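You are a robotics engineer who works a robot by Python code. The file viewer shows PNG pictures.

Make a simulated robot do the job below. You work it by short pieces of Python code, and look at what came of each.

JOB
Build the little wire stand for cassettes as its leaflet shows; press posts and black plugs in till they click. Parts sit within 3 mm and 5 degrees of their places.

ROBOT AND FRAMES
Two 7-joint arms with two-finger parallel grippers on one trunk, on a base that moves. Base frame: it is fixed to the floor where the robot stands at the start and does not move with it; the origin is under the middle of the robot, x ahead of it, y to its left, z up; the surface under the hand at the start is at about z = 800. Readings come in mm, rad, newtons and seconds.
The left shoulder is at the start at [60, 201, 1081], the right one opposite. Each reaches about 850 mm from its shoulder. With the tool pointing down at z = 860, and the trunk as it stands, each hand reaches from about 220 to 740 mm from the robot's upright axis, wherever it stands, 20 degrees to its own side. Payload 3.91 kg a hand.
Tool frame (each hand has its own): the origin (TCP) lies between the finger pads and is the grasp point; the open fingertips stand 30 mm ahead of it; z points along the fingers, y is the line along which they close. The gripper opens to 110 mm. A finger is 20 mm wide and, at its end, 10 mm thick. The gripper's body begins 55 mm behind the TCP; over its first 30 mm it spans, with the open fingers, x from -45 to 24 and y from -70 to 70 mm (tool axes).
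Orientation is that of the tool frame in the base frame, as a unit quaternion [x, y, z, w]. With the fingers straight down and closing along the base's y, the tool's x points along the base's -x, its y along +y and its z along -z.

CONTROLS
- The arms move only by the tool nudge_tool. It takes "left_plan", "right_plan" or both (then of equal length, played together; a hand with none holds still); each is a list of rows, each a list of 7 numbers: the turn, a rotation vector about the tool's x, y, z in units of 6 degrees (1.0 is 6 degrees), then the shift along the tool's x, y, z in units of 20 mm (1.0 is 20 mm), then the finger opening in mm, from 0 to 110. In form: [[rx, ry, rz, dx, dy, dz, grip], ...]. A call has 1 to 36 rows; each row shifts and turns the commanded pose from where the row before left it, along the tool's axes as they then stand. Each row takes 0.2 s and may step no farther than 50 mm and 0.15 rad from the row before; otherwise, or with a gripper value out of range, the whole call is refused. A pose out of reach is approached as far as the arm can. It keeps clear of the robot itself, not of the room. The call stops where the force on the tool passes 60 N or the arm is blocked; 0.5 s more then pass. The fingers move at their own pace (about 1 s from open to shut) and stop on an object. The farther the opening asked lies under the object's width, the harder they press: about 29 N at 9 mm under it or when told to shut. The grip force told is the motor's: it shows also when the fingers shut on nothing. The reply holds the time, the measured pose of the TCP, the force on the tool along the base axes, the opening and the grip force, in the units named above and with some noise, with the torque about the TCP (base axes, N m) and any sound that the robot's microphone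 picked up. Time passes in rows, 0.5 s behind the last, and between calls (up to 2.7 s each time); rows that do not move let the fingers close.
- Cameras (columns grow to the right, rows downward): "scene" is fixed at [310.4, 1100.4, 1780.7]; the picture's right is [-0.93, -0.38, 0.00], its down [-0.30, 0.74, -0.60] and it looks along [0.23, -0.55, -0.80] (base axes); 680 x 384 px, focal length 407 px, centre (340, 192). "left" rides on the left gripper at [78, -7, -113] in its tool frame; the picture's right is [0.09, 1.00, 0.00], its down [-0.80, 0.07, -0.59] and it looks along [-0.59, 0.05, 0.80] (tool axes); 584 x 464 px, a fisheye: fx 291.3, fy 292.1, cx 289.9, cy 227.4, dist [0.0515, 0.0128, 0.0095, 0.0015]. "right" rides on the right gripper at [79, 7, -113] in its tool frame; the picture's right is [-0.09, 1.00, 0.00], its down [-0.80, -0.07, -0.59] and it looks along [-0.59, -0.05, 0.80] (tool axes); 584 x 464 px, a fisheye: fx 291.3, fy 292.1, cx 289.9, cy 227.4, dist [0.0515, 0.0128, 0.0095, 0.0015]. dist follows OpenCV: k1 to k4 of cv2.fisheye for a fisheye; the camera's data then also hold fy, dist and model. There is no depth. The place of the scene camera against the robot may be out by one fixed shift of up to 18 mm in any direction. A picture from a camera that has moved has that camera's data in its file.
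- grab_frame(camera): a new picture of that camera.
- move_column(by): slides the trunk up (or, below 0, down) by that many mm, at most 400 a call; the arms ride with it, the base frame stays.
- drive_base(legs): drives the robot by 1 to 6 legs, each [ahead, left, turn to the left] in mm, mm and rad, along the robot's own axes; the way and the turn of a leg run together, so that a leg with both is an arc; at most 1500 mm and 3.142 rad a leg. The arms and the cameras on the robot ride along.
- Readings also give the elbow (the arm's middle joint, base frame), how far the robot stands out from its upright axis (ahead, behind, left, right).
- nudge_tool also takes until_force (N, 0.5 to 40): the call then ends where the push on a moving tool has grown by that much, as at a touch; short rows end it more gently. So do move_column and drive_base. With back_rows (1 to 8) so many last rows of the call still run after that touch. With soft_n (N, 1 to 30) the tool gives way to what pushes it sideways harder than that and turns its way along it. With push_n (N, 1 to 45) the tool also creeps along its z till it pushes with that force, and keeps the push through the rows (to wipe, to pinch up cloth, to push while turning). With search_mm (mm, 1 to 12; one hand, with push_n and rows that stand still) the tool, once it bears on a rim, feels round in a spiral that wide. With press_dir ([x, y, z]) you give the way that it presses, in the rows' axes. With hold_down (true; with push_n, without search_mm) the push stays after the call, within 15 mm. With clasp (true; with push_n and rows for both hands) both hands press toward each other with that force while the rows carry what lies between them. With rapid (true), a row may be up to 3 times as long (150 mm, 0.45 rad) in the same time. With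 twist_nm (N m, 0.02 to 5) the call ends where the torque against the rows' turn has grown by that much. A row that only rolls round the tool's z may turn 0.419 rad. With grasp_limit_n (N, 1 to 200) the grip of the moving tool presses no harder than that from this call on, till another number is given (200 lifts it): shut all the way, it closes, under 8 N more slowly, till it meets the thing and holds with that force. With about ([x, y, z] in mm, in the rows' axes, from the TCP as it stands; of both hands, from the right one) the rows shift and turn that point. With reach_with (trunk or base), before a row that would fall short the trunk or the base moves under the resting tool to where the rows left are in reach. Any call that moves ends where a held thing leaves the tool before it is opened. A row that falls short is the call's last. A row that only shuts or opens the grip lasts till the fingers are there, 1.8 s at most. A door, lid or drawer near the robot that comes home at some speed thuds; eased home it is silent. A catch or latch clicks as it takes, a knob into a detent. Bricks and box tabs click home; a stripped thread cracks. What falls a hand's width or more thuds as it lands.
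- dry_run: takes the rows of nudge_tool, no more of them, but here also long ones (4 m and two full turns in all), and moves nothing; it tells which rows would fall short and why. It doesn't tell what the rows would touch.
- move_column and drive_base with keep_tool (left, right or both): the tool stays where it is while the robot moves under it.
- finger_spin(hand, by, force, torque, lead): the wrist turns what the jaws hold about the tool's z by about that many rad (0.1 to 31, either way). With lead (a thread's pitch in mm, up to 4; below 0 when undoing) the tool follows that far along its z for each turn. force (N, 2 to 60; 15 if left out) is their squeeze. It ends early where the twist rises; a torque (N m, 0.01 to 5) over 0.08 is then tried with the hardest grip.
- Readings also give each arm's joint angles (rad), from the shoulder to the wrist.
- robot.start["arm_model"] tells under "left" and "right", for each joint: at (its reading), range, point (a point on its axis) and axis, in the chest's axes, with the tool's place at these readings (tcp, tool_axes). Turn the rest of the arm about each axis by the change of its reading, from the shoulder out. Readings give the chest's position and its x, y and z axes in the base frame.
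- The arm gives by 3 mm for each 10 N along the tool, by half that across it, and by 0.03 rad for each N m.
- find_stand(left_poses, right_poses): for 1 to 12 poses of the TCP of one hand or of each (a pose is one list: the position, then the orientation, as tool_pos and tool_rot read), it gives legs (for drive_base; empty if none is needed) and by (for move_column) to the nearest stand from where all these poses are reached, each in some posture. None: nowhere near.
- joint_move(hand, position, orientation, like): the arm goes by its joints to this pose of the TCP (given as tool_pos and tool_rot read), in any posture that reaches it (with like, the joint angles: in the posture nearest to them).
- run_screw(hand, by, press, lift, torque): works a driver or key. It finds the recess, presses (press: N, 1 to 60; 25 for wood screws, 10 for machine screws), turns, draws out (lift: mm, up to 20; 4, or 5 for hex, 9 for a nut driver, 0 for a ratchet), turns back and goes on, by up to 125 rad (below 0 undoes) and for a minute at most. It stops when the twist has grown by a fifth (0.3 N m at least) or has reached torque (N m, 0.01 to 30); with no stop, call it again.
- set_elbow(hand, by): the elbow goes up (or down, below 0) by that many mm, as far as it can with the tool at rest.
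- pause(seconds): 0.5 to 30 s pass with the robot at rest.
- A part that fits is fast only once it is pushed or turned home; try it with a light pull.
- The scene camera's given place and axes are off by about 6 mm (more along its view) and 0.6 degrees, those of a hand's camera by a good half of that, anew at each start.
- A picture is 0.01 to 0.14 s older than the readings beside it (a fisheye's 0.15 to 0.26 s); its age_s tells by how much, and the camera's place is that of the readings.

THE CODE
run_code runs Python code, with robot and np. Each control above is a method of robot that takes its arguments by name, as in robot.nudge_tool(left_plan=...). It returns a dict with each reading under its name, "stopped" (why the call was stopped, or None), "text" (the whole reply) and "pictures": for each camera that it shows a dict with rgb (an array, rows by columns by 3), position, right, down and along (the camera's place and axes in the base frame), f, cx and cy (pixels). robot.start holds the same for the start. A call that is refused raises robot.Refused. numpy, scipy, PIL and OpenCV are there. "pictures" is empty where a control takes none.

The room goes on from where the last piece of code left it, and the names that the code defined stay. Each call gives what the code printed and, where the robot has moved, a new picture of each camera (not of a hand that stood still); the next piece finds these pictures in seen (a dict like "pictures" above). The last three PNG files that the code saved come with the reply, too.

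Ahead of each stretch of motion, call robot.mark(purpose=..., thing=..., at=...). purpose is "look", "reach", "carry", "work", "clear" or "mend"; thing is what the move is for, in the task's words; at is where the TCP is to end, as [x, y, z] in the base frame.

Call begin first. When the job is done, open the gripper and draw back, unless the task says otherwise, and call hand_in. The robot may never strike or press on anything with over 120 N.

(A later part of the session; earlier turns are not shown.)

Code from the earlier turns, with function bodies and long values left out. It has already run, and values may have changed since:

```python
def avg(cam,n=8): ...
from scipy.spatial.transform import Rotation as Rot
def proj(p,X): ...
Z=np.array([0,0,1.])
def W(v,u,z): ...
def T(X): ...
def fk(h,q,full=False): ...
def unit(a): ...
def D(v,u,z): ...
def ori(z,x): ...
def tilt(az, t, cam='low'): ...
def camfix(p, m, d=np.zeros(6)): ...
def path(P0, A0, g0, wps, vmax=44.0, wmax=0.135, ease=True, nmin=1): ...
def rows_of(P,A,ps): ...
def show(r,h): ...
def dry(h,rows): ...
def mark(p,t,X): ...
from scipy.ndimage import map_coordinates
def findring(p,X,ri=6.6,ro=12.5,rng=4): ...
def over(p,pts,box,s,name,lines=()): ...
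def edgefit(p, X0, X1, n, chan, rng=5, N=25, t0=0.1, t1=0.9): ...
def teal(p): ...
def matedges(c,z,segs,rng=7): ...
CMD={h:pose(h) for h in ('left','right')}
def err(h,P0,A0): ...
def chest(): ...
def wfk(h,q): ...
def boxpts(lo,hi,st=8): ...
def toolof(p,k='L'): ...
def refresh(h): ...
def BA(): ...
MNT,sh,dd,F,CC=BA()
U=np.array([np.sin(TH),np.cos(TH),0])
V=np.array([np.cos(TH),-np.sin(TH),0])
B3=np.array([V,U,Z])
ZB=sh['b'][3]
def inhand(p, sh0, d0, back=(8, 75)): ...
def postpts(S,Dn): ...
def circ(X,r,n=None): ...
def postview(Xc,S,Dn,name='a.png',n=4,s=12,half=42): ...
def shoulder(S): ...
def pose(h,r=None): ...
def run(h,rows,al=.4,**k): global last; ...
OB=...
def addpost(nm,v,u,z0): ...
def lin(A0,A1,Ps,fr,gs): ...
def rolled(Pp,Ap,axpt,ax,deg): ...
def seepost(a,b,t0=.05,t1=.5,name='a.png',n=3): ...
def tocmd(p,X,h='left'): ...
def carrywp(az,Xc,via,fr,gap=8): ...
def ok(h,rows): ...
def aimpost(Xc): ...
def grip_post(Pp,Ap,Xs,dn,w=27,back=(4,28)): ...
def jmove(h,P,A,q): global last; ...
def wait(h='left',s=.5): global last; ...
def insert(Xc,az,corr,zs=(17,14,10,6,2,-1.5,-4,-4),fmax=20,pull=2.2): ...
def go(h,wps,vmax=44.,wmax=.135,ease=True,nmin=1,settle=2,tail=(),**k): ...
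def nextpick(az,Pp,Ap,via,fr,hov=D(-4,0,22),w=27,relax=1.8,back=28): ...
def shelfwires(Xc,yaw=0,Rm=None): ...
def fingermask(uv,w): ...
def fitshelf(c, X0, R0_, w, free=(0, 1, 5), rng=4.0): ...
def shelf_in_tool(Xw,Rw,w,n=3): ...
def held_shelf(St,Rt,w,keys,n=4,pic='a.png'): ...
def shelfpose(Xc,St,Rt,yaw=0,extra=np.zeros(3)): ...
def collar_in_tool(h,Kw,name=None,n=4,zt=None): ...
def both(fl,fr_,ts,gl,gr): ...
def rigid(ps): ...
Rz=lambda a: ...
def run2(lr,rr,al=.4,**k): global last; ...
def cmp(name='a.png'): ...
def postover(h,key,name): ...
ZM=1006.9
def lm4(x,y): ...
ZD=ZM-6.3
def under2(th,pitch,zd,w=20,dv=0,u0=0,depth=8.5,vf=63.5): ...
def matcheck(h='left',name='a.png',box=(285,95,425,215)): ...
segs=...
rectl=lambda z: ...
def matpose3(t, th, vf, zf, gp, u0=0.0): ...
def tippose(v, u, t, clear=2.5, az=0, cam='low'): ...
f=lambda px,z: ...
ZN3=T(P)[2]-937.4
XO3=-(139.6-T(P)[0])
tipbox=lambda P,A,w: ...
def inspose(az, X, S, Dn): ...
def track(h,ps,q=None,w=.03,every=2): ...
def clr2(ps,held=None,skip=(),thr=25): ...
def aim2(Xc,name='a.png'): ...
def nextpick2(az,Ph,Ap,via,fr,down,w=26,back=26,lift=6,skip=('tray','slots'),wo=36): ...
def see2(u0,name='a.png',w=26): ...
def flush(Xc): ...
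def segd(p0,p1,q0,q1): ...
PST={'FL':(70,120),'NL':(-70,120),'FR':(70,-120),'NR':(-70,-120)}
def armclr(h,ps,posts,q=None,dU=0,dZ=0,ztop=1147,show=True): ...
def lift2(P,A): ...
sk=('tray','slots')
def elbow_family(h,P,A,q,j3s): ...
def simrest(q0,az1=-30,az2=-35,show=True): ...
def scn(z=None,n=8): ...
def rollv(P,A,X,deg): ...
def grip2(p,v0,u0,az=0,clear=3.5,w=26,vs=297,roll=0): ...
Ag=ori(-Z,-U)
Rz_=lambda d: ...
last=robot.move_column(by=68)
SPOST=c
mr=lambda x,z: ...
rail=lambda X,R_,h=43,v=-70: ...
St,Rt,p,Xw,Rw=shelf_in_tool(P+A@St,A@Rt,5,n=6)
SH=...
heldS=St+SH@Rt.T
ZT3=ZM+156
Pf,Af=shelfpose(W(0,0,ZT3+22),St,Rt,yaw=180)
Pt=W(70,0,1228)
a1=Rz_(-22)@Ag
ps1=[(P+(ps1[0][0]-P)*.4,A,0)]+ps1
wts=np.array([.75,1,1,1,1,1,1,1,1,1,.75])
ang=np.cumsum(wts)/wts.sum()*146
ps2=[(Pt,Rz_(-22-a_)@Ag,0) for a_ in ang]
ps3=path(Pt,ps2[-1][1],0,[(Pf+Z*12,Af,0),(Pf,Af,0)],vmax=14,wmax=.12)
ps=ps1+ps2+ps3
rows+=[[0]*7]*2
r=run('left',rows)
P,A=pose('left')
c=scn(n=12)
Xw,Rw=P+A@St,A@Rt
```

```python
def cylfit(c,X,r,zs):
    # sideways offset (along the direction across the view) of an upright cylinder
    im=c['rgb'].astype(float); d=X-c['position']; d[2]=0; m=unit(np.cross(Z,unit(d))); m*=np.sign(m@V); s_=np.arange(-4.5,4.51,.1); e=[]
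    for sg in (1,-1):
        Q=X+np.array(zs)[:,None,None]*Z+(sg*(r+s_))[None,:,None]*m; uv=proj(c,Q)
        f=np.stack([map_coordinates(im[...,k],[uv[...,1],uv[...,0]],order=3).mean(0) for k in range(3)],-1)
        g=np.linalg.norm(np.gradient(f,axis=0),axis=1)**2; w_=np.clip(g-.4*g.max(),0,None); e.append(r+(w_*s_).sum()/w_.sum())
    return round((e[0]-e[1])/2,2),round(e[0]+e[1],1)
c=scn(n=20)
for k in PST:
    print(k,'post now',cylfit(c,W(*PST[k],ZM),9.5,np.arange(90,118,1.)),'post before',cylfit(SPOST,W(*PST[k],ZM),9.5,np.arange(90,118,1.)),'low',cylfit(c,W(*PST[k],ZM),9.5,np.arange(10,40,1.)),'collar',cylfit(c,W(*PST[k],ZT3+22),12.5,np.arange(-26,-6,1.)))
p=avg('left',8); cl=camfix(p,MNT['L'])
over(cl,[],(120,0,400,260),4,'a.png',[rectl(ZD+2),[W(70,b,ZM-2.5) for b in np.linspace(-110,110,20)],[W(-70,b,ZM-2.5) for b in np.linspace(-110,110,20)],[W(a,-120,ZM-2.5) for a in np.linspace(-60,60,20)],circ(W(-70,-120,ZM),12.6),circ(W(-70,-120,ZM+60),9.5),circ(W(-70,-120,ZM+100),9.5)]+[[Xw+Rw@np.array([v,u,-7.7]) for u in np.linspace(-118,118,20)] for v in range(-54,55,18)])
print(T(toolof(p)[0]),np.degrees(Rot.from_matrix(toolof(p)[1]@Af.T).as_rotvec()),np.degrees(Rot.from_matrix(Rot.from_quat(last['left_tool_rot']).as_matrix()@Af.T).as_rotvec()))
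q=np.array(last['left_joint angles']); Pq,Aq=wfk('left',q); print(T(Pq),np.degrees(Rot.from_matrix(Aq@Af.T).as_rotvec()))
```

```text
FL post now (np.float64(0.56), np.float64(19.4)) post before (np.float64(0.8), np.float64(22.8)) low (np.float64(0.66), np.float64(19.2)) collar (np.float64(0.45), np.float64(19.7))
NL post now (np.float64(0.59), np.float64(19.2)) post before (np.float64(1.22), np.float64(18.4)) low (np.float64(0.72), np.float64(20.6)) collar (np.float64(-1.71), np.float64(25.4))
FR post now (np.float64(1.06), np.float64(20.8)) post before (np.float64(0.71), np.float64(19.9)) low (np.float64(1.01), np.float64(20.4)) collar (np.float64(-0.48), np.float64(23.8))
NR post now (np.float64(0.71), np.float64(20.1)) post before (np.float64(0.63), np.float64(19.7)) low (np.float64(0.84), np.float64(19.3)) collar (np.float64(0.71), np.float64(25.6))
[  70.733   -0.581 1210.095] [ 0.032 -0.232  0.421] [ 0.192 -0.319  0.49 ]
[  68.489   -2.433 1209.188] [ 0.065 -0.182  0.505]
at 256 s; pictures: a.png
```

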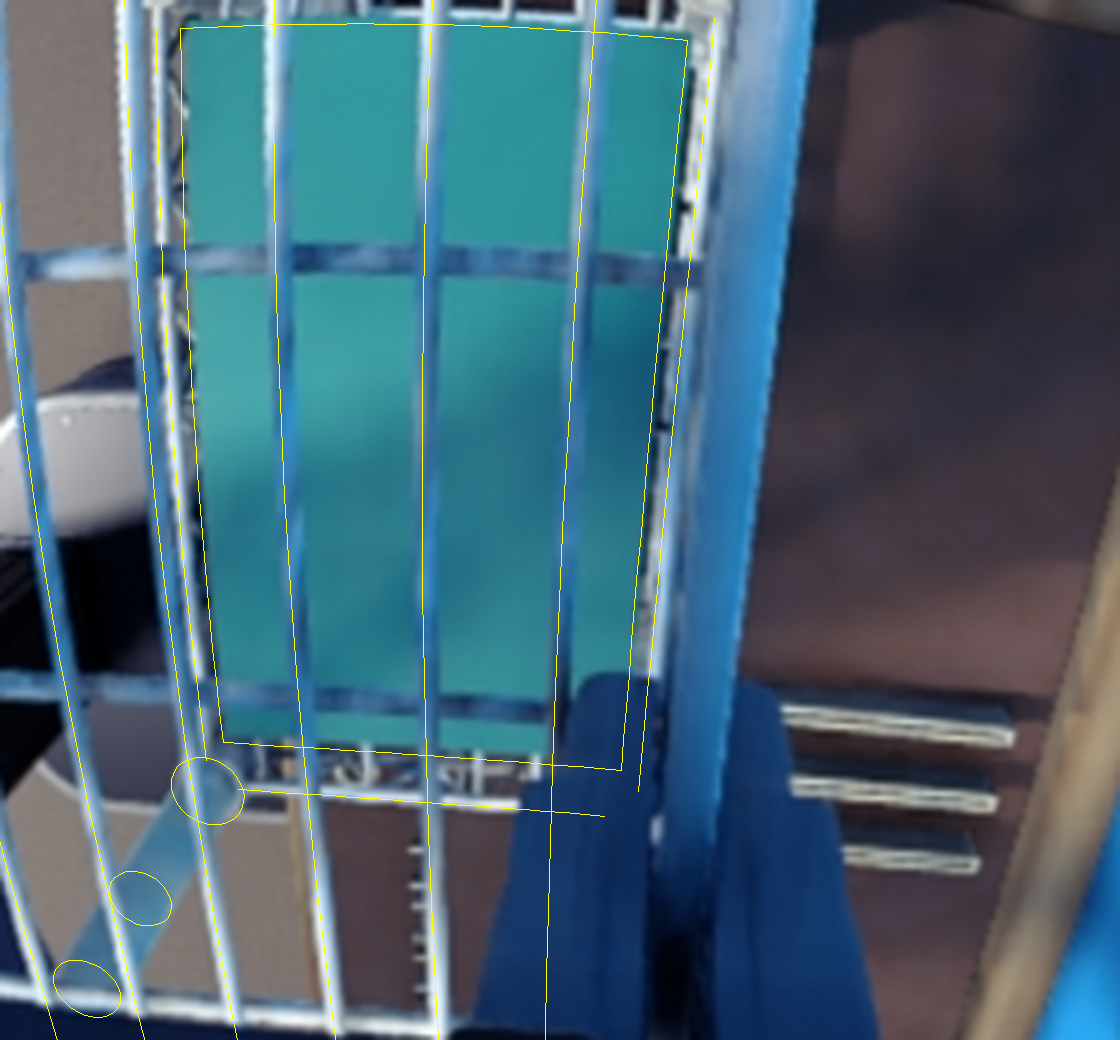

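```python
P,A=CMD['left']; print(T(P),np.degrees(Rot.from_matrix(A@Af.T).as_rotvec()))
Pn=Pf+D(.8,.2,-5); An=Rz_(-.15)@Af
mark('carry','top shelf with rail',Pf-Z*22)
r=run('left',rows_of(P,A,[((P+Pn)/2,An,0),(Pn,An,0)])+[[0]*7]*2,al=0); err('left',Pn,Af)
def topcheck(z):
    c=scn(n=16); P,A=pose('left'); Xw,Rw=P+A@St,A@Rt
    for k in PST:
        X0_=Xw+Rw@np.array([-PST[k][0],-PST[k][1],0]); X,uv,s_=findring(c,X0_,6.6,12.75); print(k,'model',(T(X0_)-[*PST[k],ZT3]).round(1),'seen',(T(X)-[*PST[k],ZT3]).round(1),round(s_,2),cylfit(c,W(*PST[k],z),12.5,np.arange(-26,-6,1.)))
    over(c,[],(285,40,440,185),7,'b.png',[circ(W(*PST[k],ZM+126),9.5) for k in PST]+[circ(Xw+Rw@np.array([a,b,z_]),12.6) for a in(-70,70) for b in(-120,120) for z_ in (0,-30)])
topcheck(ZT3+17)
```

```text
[  70.011   -1.034 1209.538] [ 0.045 -0.11   0.182]
left t 257.3 stop None T [  68.3   -1.7 1204.1] z [ 0.004 -0.002 -1.   ] x [ 0.002  1.    -0.002] F [ 0.5  0.3 -3. ] w 4.6 29.1 q [ 0.31  0.27  0.13  1.33 -0.38  1.48 -1.73] el [-239.  -53. 1438.]
  > left joints allow a turn about the tool's z of: [1.396, -4.887]
  err [-2.3 -1.1 -0.1] [-0.24 -0.05 -0.06]
FL model [-1.4 -1.  16.4] seen [-0.8 -2.  16.4] 1.82 (np.float64(-0.68), np.float64(24.8))
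NL model [-1.4 -0.8 16.2] seen [-0.7 -0.6 16.2] 1.8 (np.float64(-0.13), np.float64(25.6))
FR model [-1.6 -1.  17.4] seen [-2.4 -1.  17.4] 1.41 (np.float64(0.2), np.float64(27.6))
NR model [-1.6 -0.8 17.2] seen [-0.7  0.3 17.2] 1.9 (np.float64(-1.73), np.float64(22.3))
at 257 s; pictures: scene, left, b.png
```

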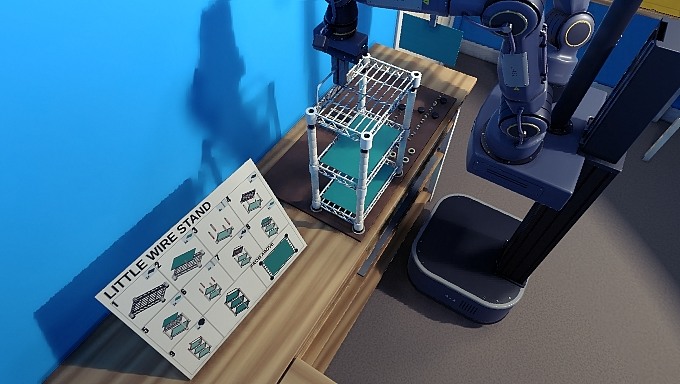

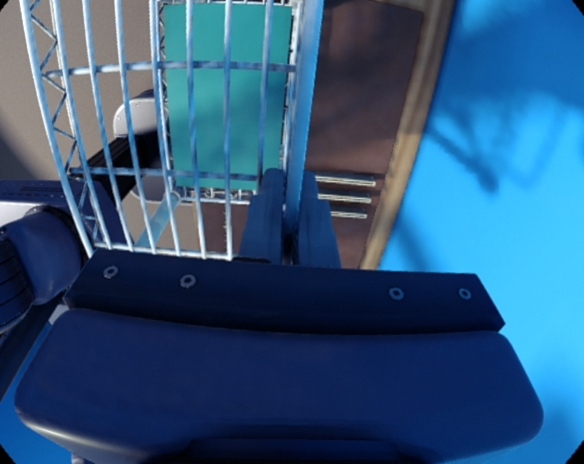

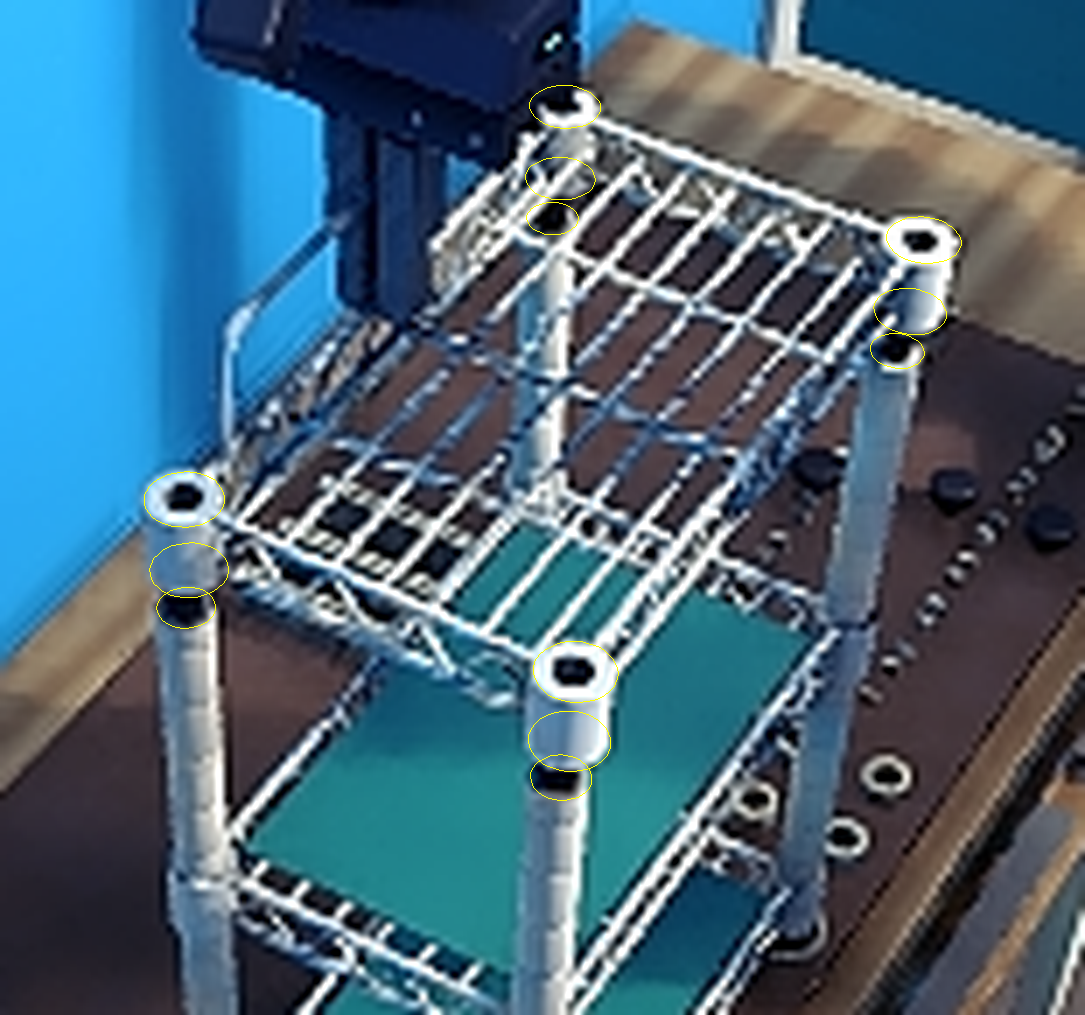

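```python
P,A=CMD['left']; z0=T(P)[2]-(ZT3+24.2); print(z0)
ps=[(P+D(1.2,.6,z-z0),A,0) for z in (16,13.5,11,8,5,2,0,-1.5,-3)]
rows=rows_of(P,A,ps); ok('left',rows)
r=run('left',rows,until_force=9,al=0); print(r['left_wrist_torque'],T(pose('left')[0])[2]-(ZT3+24.2))
topcheck(ZT3)
```

```text
17.164541266713968
left t 259.4 stop None T [  70.2   -1.3 1185.9] z [-0.001  0.001 -1.   ] x [0. 1. 0.] F [-0.4  0.2  1.1] w 4.6 29.4 q [ 0.36  0.29  0.18  1.36 -0.4   1.44 -1.71] el [-240.  -45. 1437.]
  > left joints allow a turn about the tool's z of: [1.396, -4.887]
[0.1, -0.01, -0.04] -1.2430272050762596
FL model [ 0.2 -0.6 -1.6] seen [ 1.2 -1.4 -1.6] 1.86 (np.float64(1.68), np.float64(22.1))
NL model [ 0.2 -0.6 -1. ] seen [ 0.6 -0.6 -1. ] 1.83 (np.float64(1.11), np.float64(25.8))
FR model [ 0.2 -0.6 -1.2] seen [-1.1 -0.2 -1.2] 1.32 (np.float64(1.49), np.float64(28.0))
NR model [ 0.2 -0.6 -0.6] seen [ 0.4  0.1 -0.6] 1.91 (np.float64(0.26), np.float64(24.5))
at 259 s; pictures: scene, left, b.png
```

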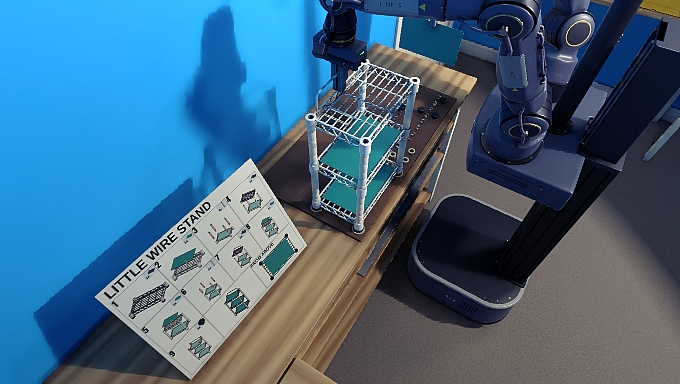

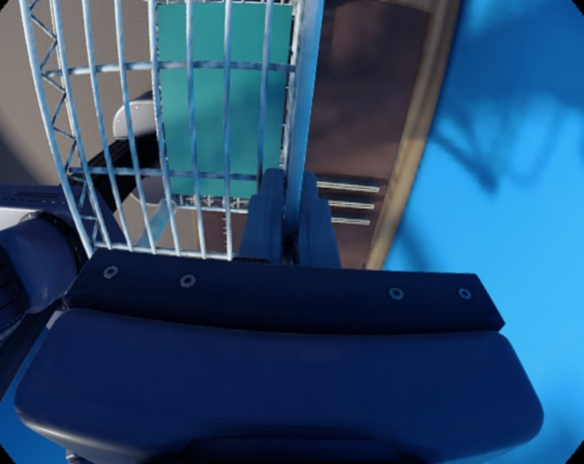

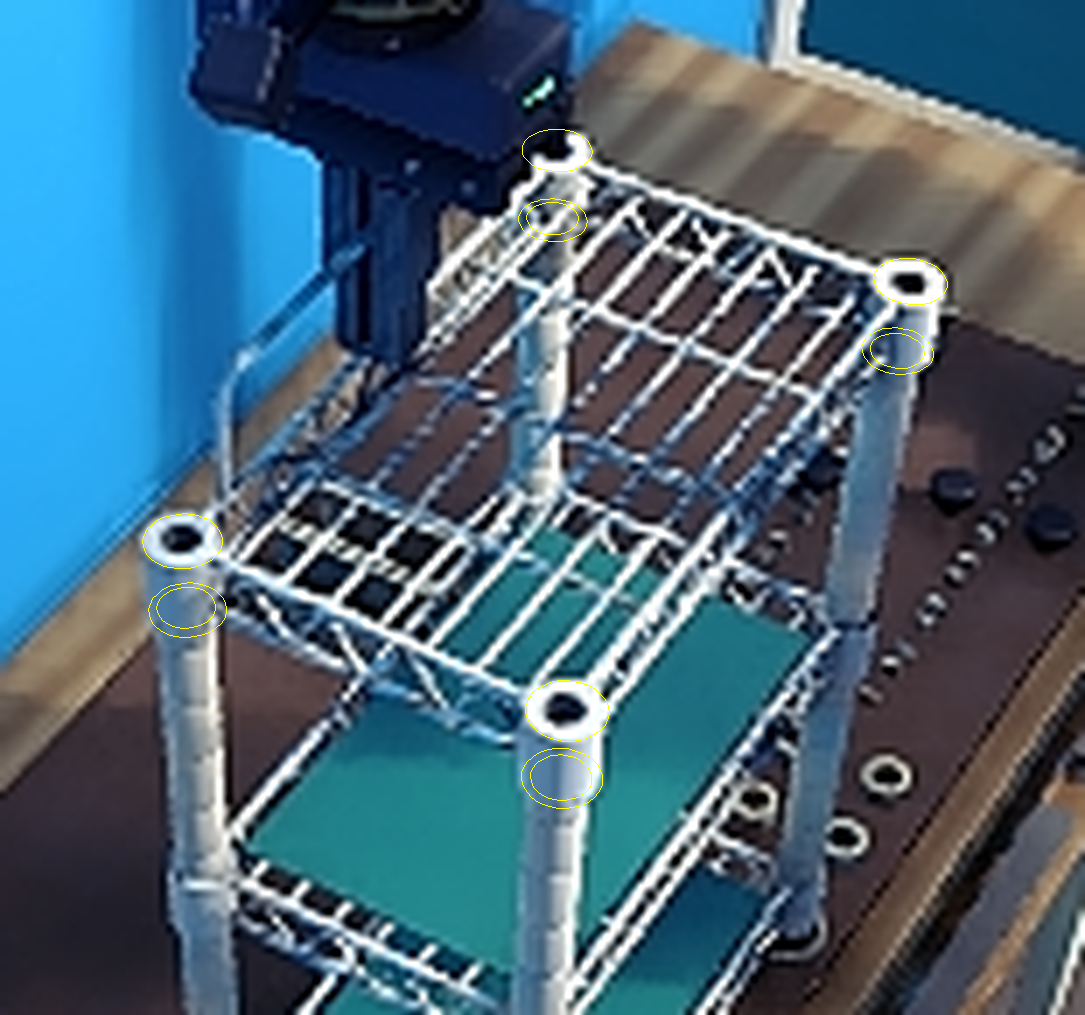

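```python
ZT3=1162.4; ZD3=ZT3-6.5
c=scn(n=8)
L_=[[W(-113,u,808) for u in np.linspace(-700,700,20)],[W(-113,u,0) for u in np.linspace(-700,500,20)],[W(-150,u,0) for u in np.linspace(-700,500,20)],circ(W(-385,-390,0),230),circ(W(-385,-390,250),230)]
over(c,[],(300,130,600,384),4,'a.png',L_)
Pr,Ar_=pose('right')
def matpose4(th,vf,zf,u0=0.):
    t=np.radians(th); A=ori(V*np.cos(t)-Z*np.sin(t),SX*U); return W(vf,u0,zf)-A@np.array([XO3,0,ZN3+128]),A
for SX in (-1,1):
  for sh in (260,330):
    print('SX',SX,'shift',sh)
    P1,A1=matpose4(25,35,ZD3+50); P,A=CMD['right']
    ps=path(P,A,0,lin(A,A1,[W(-10,-470,1190),P1-U*sh],[.45,1],[0,0])); q=armclr('right',ps,[])
    ps=[matpose4(25,63,ZD3+1)+(0,),matpose4(35,63,ZD3-20)+(0,)]
    q=armclr('right',ps,[],q,dU=sh)
    ps=path(ps[-1][0],ps[-1][1],0,[(W(-100,-200,1240),tilt(20,20),30),(W(-20,-380,1050),tilt(0,0),30),(W(-15,-410,850),tilt(0,0),30)]); q=armclr('right',ps,PST,q,dU=sh,ztop=1165)
    ps=path(ps[-1][0],ps[-1][1],0,[(W(-20,-330,1150),tilt(0,0),30),(W(30,-100,1270),tilt(0,0),30),(W(70,120,1225),tilt(0,0),30)]); q=armclr('right',ps,PST,q,dU=sh,ztop=1165)
```

```text
SX -1 shift 260
arm {} q end [-1.46  0.49  0.    1.83 -1.24  1.33  0.34] el [-311. -546. 1477.] ik err 0.0 j2min 0.2 j4max 2.01 j6max 1.33
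arm {} q end [-1.3   0.53  0.    1.83 -1.17  1.16  0.27] el [-283. -276. 1473.] ik err 0.0 j2min 0.53 j4max 1.91 j6max 1.22
arm {} q end [-0.04  0.83 -0.43  2.06 -0.13  0.21 -0.13] el [ -80. -402. 1360.] ik err 0.0 j2min -0.14 j4max 2.11 j6max 1.27
arm {} q end [-0.93  1.35 -0.22  0.08 -0.01  1.93  0.85] el [-131. -108. 1302.] ik err 9.6 j2min 0.12 j4max 2.12 j6max 1.96
SX -1 shift 330
arm {} q end [-1.43  0.28  0.01  2.05 -1.26  1.31  0.34] el [-315. -615. 1480.] ik err 0.0 j2min 0.19 j4max 2.06 j6max 1.31
arm {} q end [-1.28  0.34 -0.02  2.04 -1.2   1.11  0.27] el [-296. -270. 1479.] ik err 0.0 j2min 0.34 j4max 2.13 j6max 1.19
arm {} q end [ 0.11  0.8  -0.48  1.98  0.08  0.27 -0.51] el [ -89. -369. 1355.] ik err 0.0 j2min -0.31 j4max 2.07 j6max 1.34
arm {} q end [-0.94  1.08 -0.32  0.59  0.03  1.74  0.75] el [-154.  -91. 1376.] ik err 0.0 j2min 0.06 j4max 2.04 j6max 1.74
SX 1 shift 260
arm {} q end [-2.2   0.83 -1.14  1.77 -0.52  0.87  2.95] el [-476. -480. 1426.] ik err 8.4 j2min -0.05 j4max 2.18 j6max 1.02
arm {} q end [-2.09  0.88 -1.15  1.82 -0.32  0.7   2.82] el [-457. -191. 1422.] ik err 2.4 j2min 0.88 j4max 1.89 j6max 0.7
arm {} q end [-2.11 -1.06 -2.24  2.06 -1.62  1.05  0.93] el [-177. -626. 1211.] ik err 0.0 j2min -1.06 j4max 2.11 j6max 1.41
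arm {} q end [-0.95  1.36 -0.61  0.08  0.37  1.94  0.83] el [-135. -105. 1301.] ik err 59.7 j2min -1.0 j4max 2.12 j6max 1.96
SX 1 shift 330
arm {} q end [-2.2   0.57 -1.1   1.9  -0.71  0.95  2.95] el [-436. -551. 1461.] ik err 20.3 j2min -0.07 j4max 2.21 j6max 1.02
arm {} q end [-2.19  0.72 -1.26  2.03 -0.5   0.64  2.89] el [-458. -179. 1444.] ik err 18.2 j2min 0.72 j4max 2.03 j6max 0.64
arm {} q end [-1.75 -1.4  -1.81  1.98 -1.8   1.48  0.62] el [-269. -589. 1085.] ik err 0.0 j2min -1.4 j4max 2.15 j6max 1.8
arm {} q end [-1.08  1.16 -0.87  0.59  0.49  1.78  0.6 ] el [-181.  -53. 1364.] ik err 71.1 j2min -1.36 j4max 2.04 j6max 1.9
at 259 s; pictures: a.png
```

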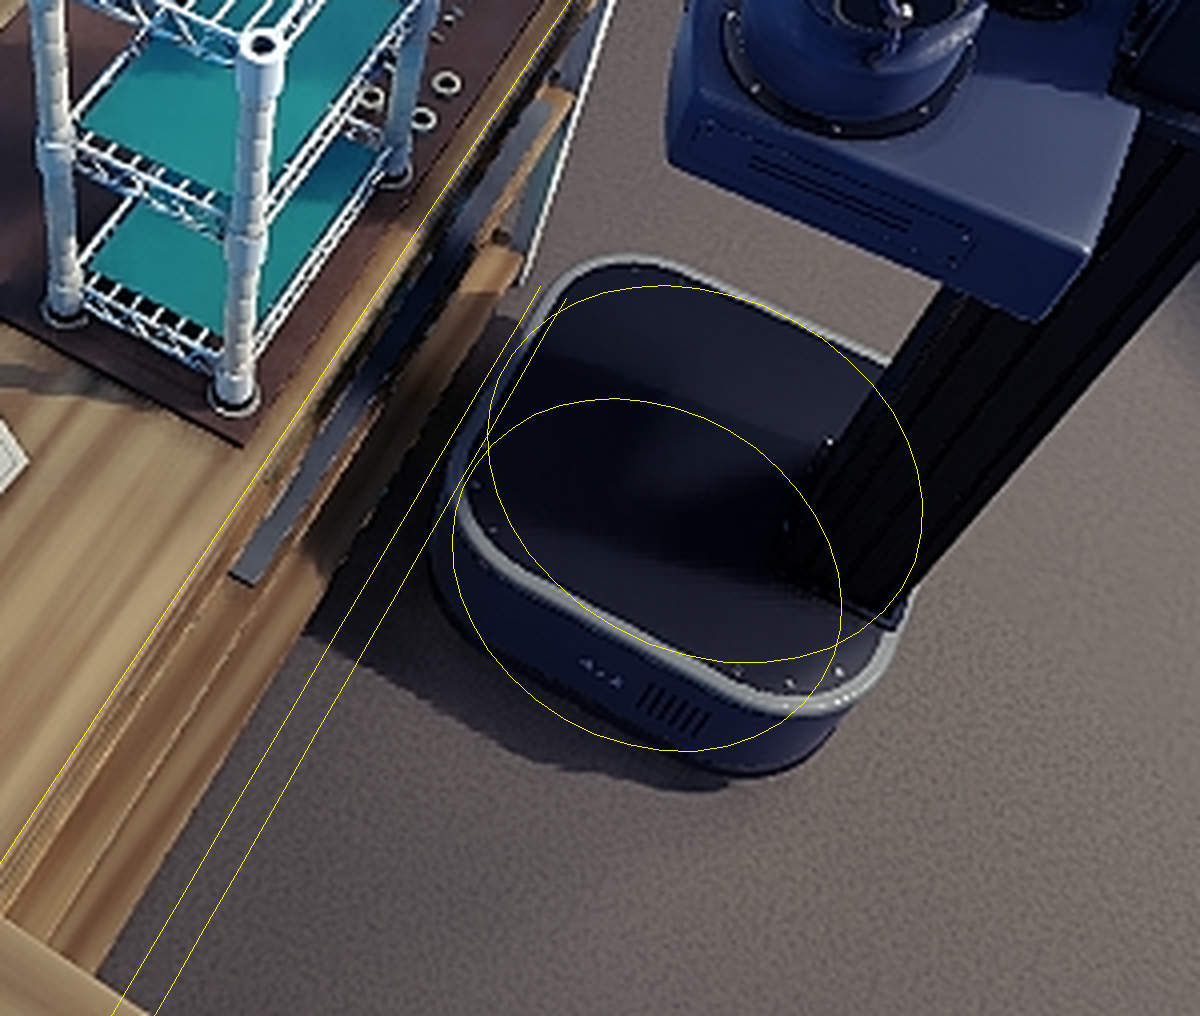

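```python
SX=-1; SHF=355
OB['shelf3']=([-83,-133,1132],[83,133,1163]); OB['rail3']=([67,-99,1160],[73,99,1209]); OB.pop('rhand',None)
MP3=boxpts([XO3-104,-1,ZN3],[XO3+104,1,ZN3+128],10)
P1,A1=matpose4(25,36,ZD3+45); P,A=CMD['right']
rps=path(P,A,0,lin(A,A1,[W(5,-480,1185),P1-U*SHF],[.42,1],[0,0])); print(clr2(rps,held=MP3,thr=60))
print(clr2([(P1-U*d_,A1,0) for d_ in np.linspace(SHF,0,30)],held=MP3,thr=60))
rr=[[0]*7]+rows_of(P,A,rps)
P,A=CMD['left']; Pl=P+D(0,0,100)
lps=path(P,A,40,[(P+Z*55,A,40),(Pl,A,40)],vmax=25)
lr=[[0]*6+[40]]+rows_of(P,A,lps)
mark('carry','last mat (left hand lets go of the top shelf)',P1)
run2(lr,rr); err('right',P1-U*SHF,A1)
topc={}
c=scn(n=16)
for k in PST:
    X,uv,s_=findring(c,W(*PST[k],ZT3),6.6,12.75); topc[k]=T(X)-[*PST[k],ZT3]; print(k,topc[k].round(1),round(s_,2))
print(last['robot x, y, heading'],last['stands out'])
```

```text
clear 15 {}
60
clear 30 {('held', 'shelf3'): (37.0, 29), ('held', 'FR2'): (58.7, 28), ('held', 'rail3'): (30.6, 29), ('held', 'FL2'): (59.0, 29)}
30.6
left t 264.4 stop None T [  70.9   -1.8 1283.5] z [ 0.003  0.005 -1.   ] x [-0.     1.     0.005] F [-0.2  0.1 -0.9] w 39.4 0.1 q [ 0.28  0.29  0.21  1.07 -0.42  1.74 -1.73] el [-237.  -53. 1439.]
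  > left joints allow a turn about the tool's z of: [1.222, -4.887]
  > right joints allow a turn about the tool's z of: [2.618, -3.316]
right t 264.4 stop None T [ -97.8 -354.1 1262.4] z [ 0.905  0.003 -0.425] x [ 0.003 -1.    -0.001] F [-0.4 -0.4 -1.2] w 0.4 28.7 q [-1.4   0.21  0.03  2.12 -1.26  1.3   0.34] el [-318. -640. 1476.]
  > left joints allow a turn about the tool's z of: [1.222, -4.887]
  > right joints allow a turn about the tool's z of: [2.618, -3.316]
  err [ 0.   1.4 -0.9] [0.09 0.15 0.18]
FL [ 0.8 -0.3  0. ] 1.84
NL [0.6 0.4 0. ] 1.81
FR [-0.3  0.4  0. ] 1.89
NR [0.6 0.1 0. ] 1.92
[84.1, 65.8, -0.168] [514.0, 287.0, 492.0, 317.0]
at 264 s; pictures: scene, right, left
```

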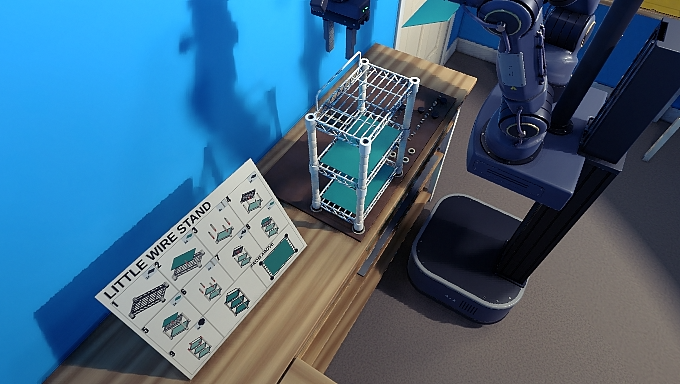

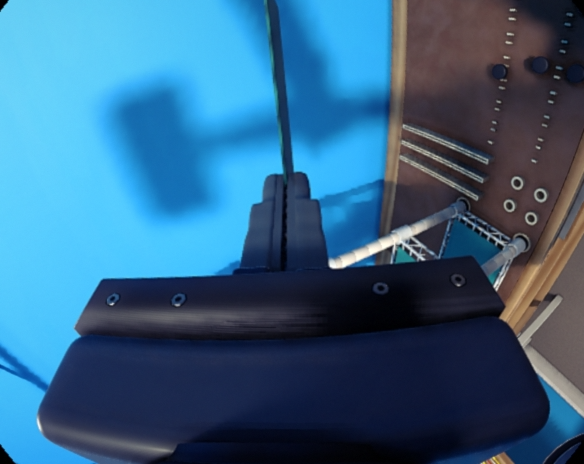

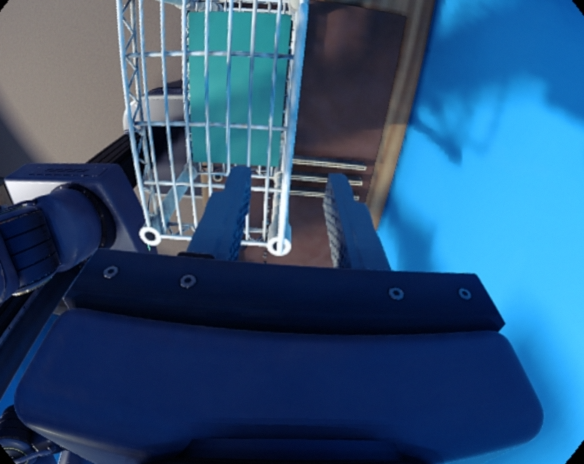

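```python
print(T(c['position']))
mark('carry','last mat',P1)
b0=np.array(last['robot x, y, heading'])
last=robot.drive_base(legs=[[0,SHF,0]]); 
for h in ('left','right'): refresh(h); show(last,h); CMD[h]=pose(h)
print(last['stopped'],last['robot x, y, heading'],T(np.r_[last['robot x, y, heading'][:2],0]))
err('right',P1,A1)
R=avg('right',6); cr=camfix(R,MNT['R'])
for k in PST:
    X0_=W(*PST[k],ZT3); uv=proj(cr,X0_)
    if 10<uv[0]<574 and 10<uv[1]<270:
        X,uv,s_=findring(cr,X0_,6.6,12.75,rng=6); print(k,(T(X)-[*PST[k],ZT3]).round(1),uv,round(s_,2))
over(cr,[],(230,0,584,300),3,'a.png',[circ(W(*PST[k],z),12.6) for k in PST for z in (ZT3,ZM,ZB)]+[[W(a,b,ZT3-2.5) for b in np.linspace(-110,110,20)] for a in(-70,70)])
```

```text
[-334.615  661.745 1786.317]
left t 267.1 stop None T [  71.3  358.2 1283.4] z [ 0.003  0.004 -1.   ] x [0.    1.    0.004] F [-0.6 -0.4 -0.8] w 39.4 0.0 q [ 0.28  0.29  0.21  1.07 -0.42  1.74 -1.73] el [-234.  309. 1438.]
right t 267.1 stop None T [ -96.9    5.5 1262.7] z [ 0.906  0.003 -0.424] x [ 0.002 -1.    -0.002] F [ 0.1  0.4 -0.1] w 0.4 29.2 q [-1.4   0.21  0.03  2.12 -1.27  1.3   0.34] el [-314. -282. 1477.]
None [139.8, 417.8, -0.166] [-391.215  -33.095    0.   ]
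  err [ 1.   6.  -0.6] [0.11 0.1  0.14]
FL [-2.8 -2.9  0. ] [313.792 203.254] 0.34
at 267 s; pictures: scene, right, left, a.png
```

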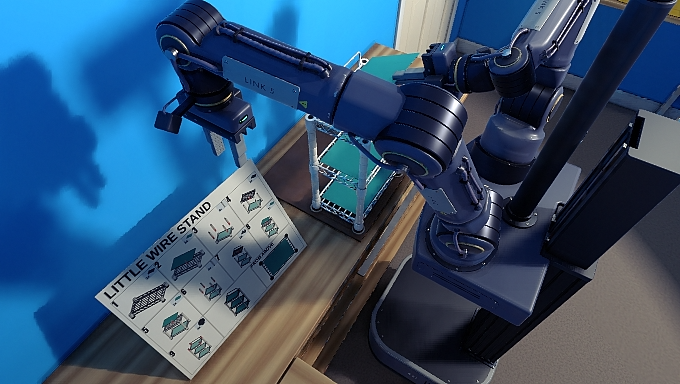

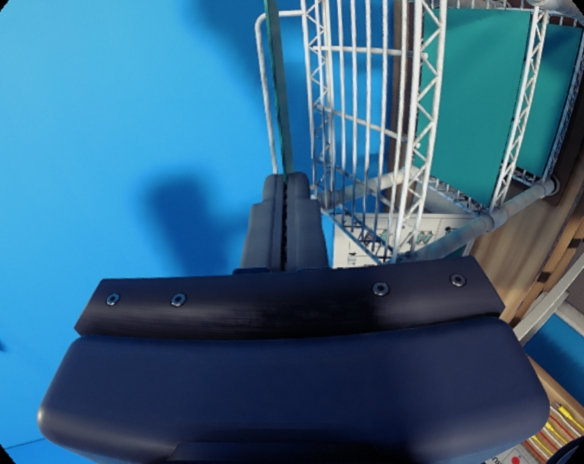

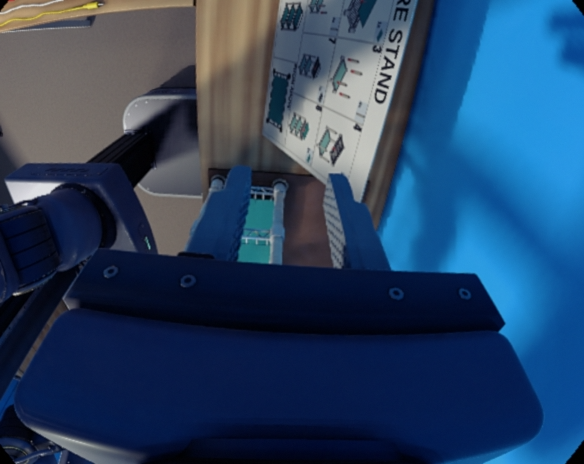

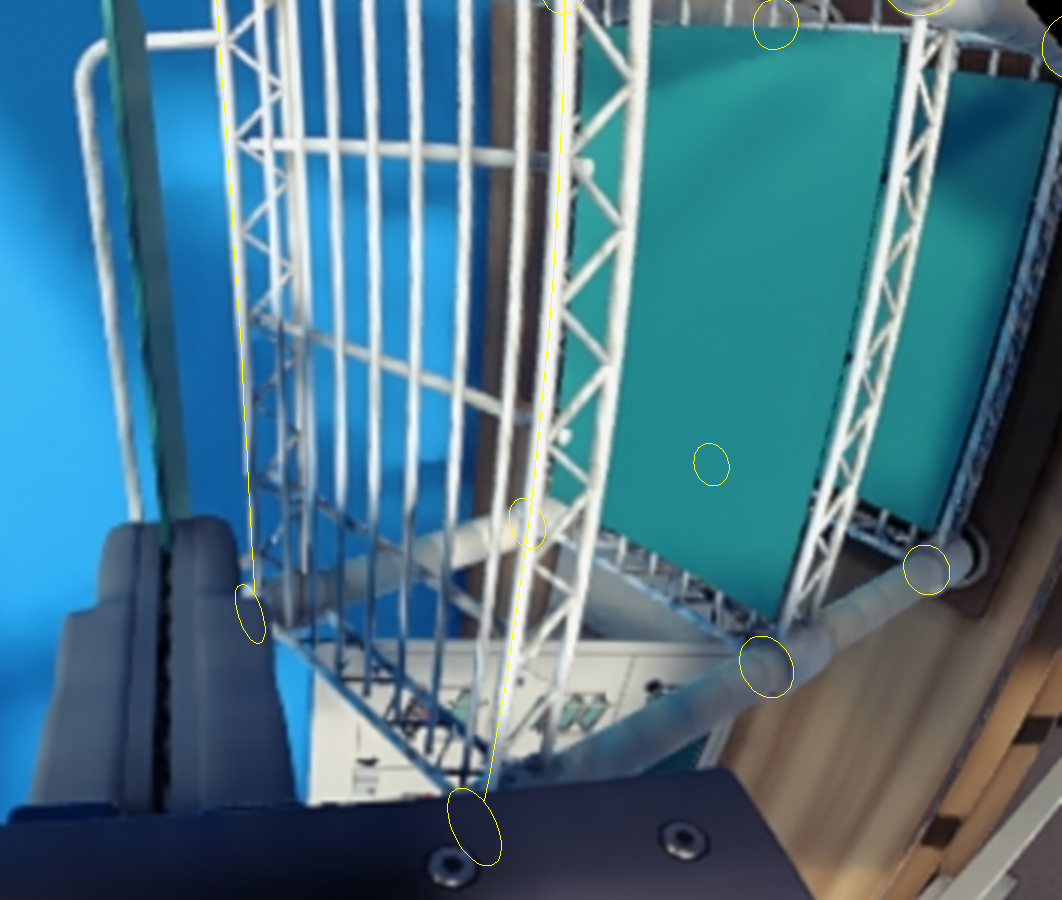

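```python
CS=T(c['position'])
def sight(q,h='left'):
    Rc,c_=chest(); P,A,pp=fk(h,q,True); pts=np.array([T(Rc@p+c_) for p in pp]); tcp=T(Rc@P+c_); out=[]
    for tg in [[(a,b,1163) for a,b in PST.values()],[(a,b,1007) for a,b in PST.values()],[(a,b,850) for a,b in PST.values()]]:
        out.append(round(min(segd(a,b,CS+(np.array(t)-CS)*.2,CS+(np.array(t)-CS)*.95)-r for t in tg for a,b,r in [(pts[1],pts[3],55),(pts[3],pts[3],65),(pts[3],pts[5],45),(pts[5],tcp,60)])))
    return out
P,A=CMD['left']
for tg,Aq in [((-120,420,1100),A),((-150,500,1020),A),((-200,520,1000),A),((-150,480,1000),Rz_(30)@A),((-230,480,1050),Rz_(45)@A)]:
    ps=path(P,A,40,[(W(*tg),Aq,40)]); q=armclr('left',ps,PST,ztop=1165); print(tg,len(ps),sight(q),clr2(ps,thr=80))
```

```text
arm {} q end [ 0.62 -0.07 -0.09  1.96 -0.32  1.03 -2.14] el [-347.  274. 1463.] ik err 0.0 j2min -0.07 j4max 1.96 j6max 1.67
clear 8 {}
(-120, 420, 1100) 8 [20, -22, -26] 80
arm {} q end [ 0.87  0.16 -0.16  1.89 -0.22  0.8  -2.46] el [-293.  324. 1441.] ik err 0.0 j2min 0.06 j4max 1.89 j6max 1.66
clear 10 {}
(-150, 500, 1020) 10 [37, 4, -27] 80
arm {} q end [ 0.97  0.18 -0.23  1.91 -0.13  0.73 -2.68] el [-294.  332. 1437.] ik err 0.0 j2min 0.03 j4max 1.91 j6max 1.67
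clear 11 {}
(-200, 520, 1000) 11 [42, 9, 0] 80
arm {} q end [ 0.82  0.17 -0.18  1.97 -0.24  0.72 -1.88] el [-288.  326. 1439.] ik err 0.0 j2min 0.06 j4max 1.97 j6max 1.66
clear 10 {}
(-150, 480, 1000) 10 [34, 3, -20] 80
arm {} q end [ 0.82 -0.05 -0.37  2.04 -0.2   0.84 -1.86] el [-341.  275. 1463.] ik err 0.0 j2min -0.11 j4max 2.04 j6max 1.67
clear 11 {}
(-230, 480, 1050) 11 [70, 44, 16] 80
at 267 s; pictures: none, as the robot has not moved
```

```python
P,A=CMD['left']; lps=path(P,A,40,[(W(-230,480,1050),Rz_(45)@A,40)]); lr=rows_of(P,A,lps)
Pn,An=matpose4(25,58,ZD3+11); P,A=CMD['right']; rps=path(P,A,0,[(Pn,An,0)],vmax=8,nmin=len(lps)-2); rr=rows_of(P,A,rps)
print(clr2(rps,held=MP3,thr=20))
mark('carry','last mat',Pn)
run2(lr+[[0]*6+[40]],rr+[[0]*7]*2); err('right',Pn,An)
def matcheck3():
    c=scn(n=12); d=np.mean([topc[k] for k in PST],0); c['position']=c['position']-B3.T@d
    ch=teal(c); P,A=pose('right'); t_=lambda x,z:P+A@np.array([XO3+x,-1,ZN3+z])
    for nm,a,b,n in [('right',t_(103.5,0),t_(103.5,128),A[:,0]),('left',t_(-103.5,0),t_(-103.5,128),-A[:,0]),('near',t_(-103,0),t_(-30,0),-A[:,2]),('far',t_(-103,128),t_(103,128),A[:,2])]:
        e=edgefit(c,a,b,n,ch,7); print(nm,np.median(e).round(1),np.median(e[:8]).round(1),np.median(e[-8:]).round(1),end='; ')
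    print('far edge',T(t_(0,128)).round(1),T(t_(-103,128)).round(1),T(t_(103,128)).round(1)); over(c,[],(290,35,440,165),8,'a.png',[[t_(-103.5,0),t_(103.5,0),t_(103.5,128),t_(-103.5,128),t_(-103.5,0)]]+[circ(W(*PST[k],ZT3),12.6) for k in PST])
matcheck3()
```

```text
clear 9 {('held', 'shelf3'): (3.0, 8), ('held', 'rail3'): (8.6, 8)}
3.0
left t 270.4 stop None T [-229.3  479.9 1051.1] z [-0.003  0.004 -1.   ] x [-0.709  0.705  0.005] F [-0.2  0.7  0.8] w 39.4 0.0 q [ 0.8  -0.06 -0.38  2.03 -0.21  0.84 -1.85] el [-344.  270. 1465.]
  > left joints allow a turn about the tool's z of: [1.047, -4.887]
  > right joints allow a turn about the tool's z of: [2.443, -3.316]
right t 270.4 stop None T [ -77.9   -1.  1229.5] z [ 0.906  0.004 -0.424] x [ 0.004 -1.    -0.003] F [-0.3  0.2 -0.2] w 0.4 29.1 q [-1.35  0.26 -0.01  2.2  -1.36  1.21  0.45] el [-310. -266. 1478.]
  > left joints allow a turn about the tool's z of: [1.047, -4.887]
  > right joints allow a turn about the tool's z of: [2.443, -3.316]
  err [-2.1 -0.6  0.2] [0.17 0.09 0.21]
right 0.2 0.2 0.0; left 2.2 1.7 2.4; near -1.7 -2.0 -1.7; far 1.8 1.8 1.4; far edge [  56.2    0.1 1167.8] [  55.9  103.1 1168.1] [  56.6 -102.9 1167.5]
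at 270 s; pictures: scene, right, left, a.png
```

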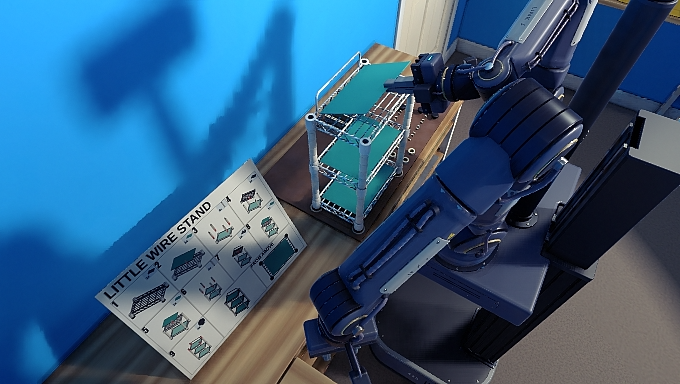

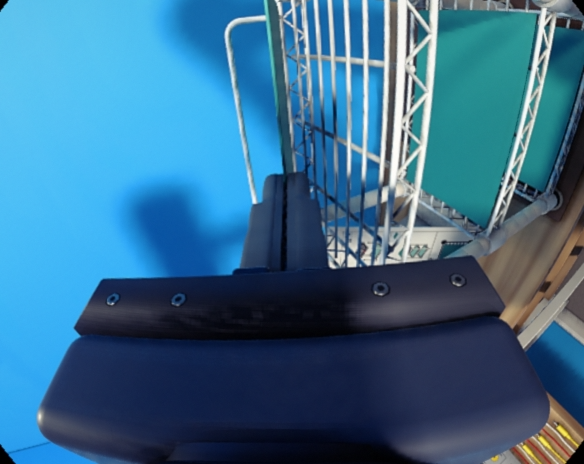

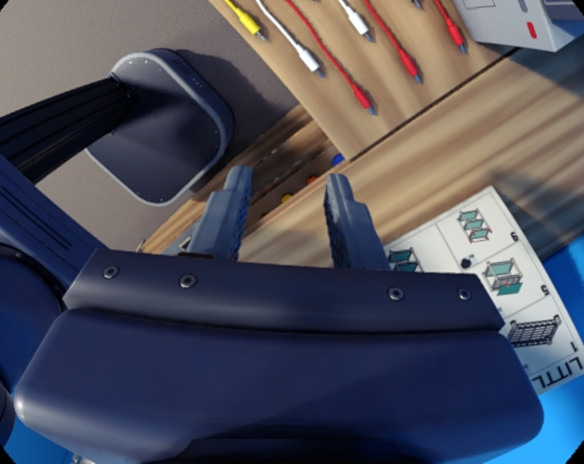

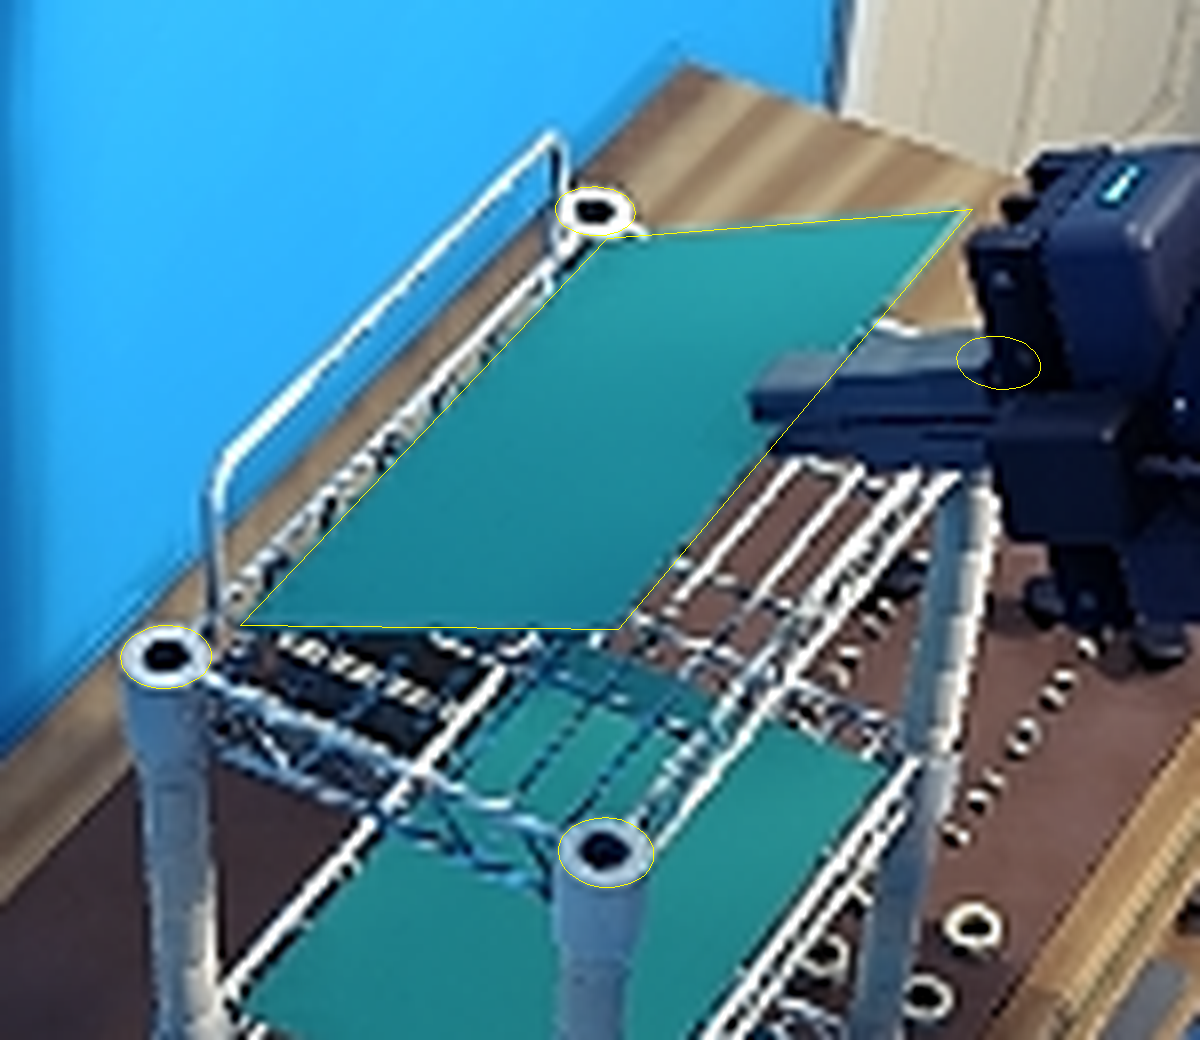

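```python
XO=XO3; VF=60.5; U0=-.8
Pa,Aa=matpose4(25,VF,ZD3+.9,U0); P,A=CMD['right']
w1=under2(15,39,ZD3,u0=U0,vf=VF); w2=under2(10,48,ZD3,u0=U0,vf=VF)
ps0=path(P,A,0,[(Pa,Aa,0)],vmax=5,wmax=.05)
ps=path(Pa,Aa,20,[w1,w2],vmax=15,wmax=.1)
ps+=[(w2[0]+D(-9,0,1.7),w2[1],20),(w2[0]+D(-14,0,8),w2[1],20)]
rows=rows_of(P,A,ps0)+[[0]*7,[0]*6+[20]]+rows_of(Pa,Aa,ps)+[[0]*6+[20]]*2
print(len(rows)); ok('right',rows); print(clr2(ps,thr=20)); armclr('right',ps0+ps,PST,ztop=1165)
mark('carry','last mat',ps[-1][0])
run('right',rows)
def scn3(n=12):
    c=scn(n=n); c['position']=c['position']-B3.T@np.mean([topc[k] for k in PST],0); return c
c=scn3(); matedges(c,ZD3+2,segs); over(c,[],(290,35,440,165),8,'a.png',[rectl(ZD3+2)])
R=avg('right',6); cr=camfix(R,MNT['R'])
over(cr,[],(170,0,400,280),4,'b.png',[rectl(ZD3+2),[W(-70,b,ZT3-2.5) for b in np.linspace(-110,110,20)],[W(70,b,ZT3-2.5) for b in np.linspace(-110,110,20)]])
```

```text
16
clear 8 {('fing', 'shelf3'): (2.1, 5)}
2.1
arm {} q end [-1.21  0.22  0.01  2.06 -0.93  1.11  0.06] el [-304. -280. 1476.] ik err 0.0 j2min 0.22 j4max 2.21 j6max 1.2
right t 273.8 stop None T [ -87.5   -2.3 1208.7] z [ 0.672 -0.001 -0.74 ] x [ 0.001 -1.     0.002] F [-0.7  0.4 -1.2] w 20.7 0.0 q [-1.22  0.21  0.02  2.07 -0.94  1.12  0.07] el [-303. -283. 1474.]
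  > right joints allow a turn about the tool's z of: [2.967, -3.142]
far 61.8 first/last 62.2 61.3
near 67.6 first/last 70.1 66.9
left 104.3 first/last 105.9 104.3
right 103.8 first/last 103.8 103.6
at 274 s; pictures: scene, right, a.png, b.png
```

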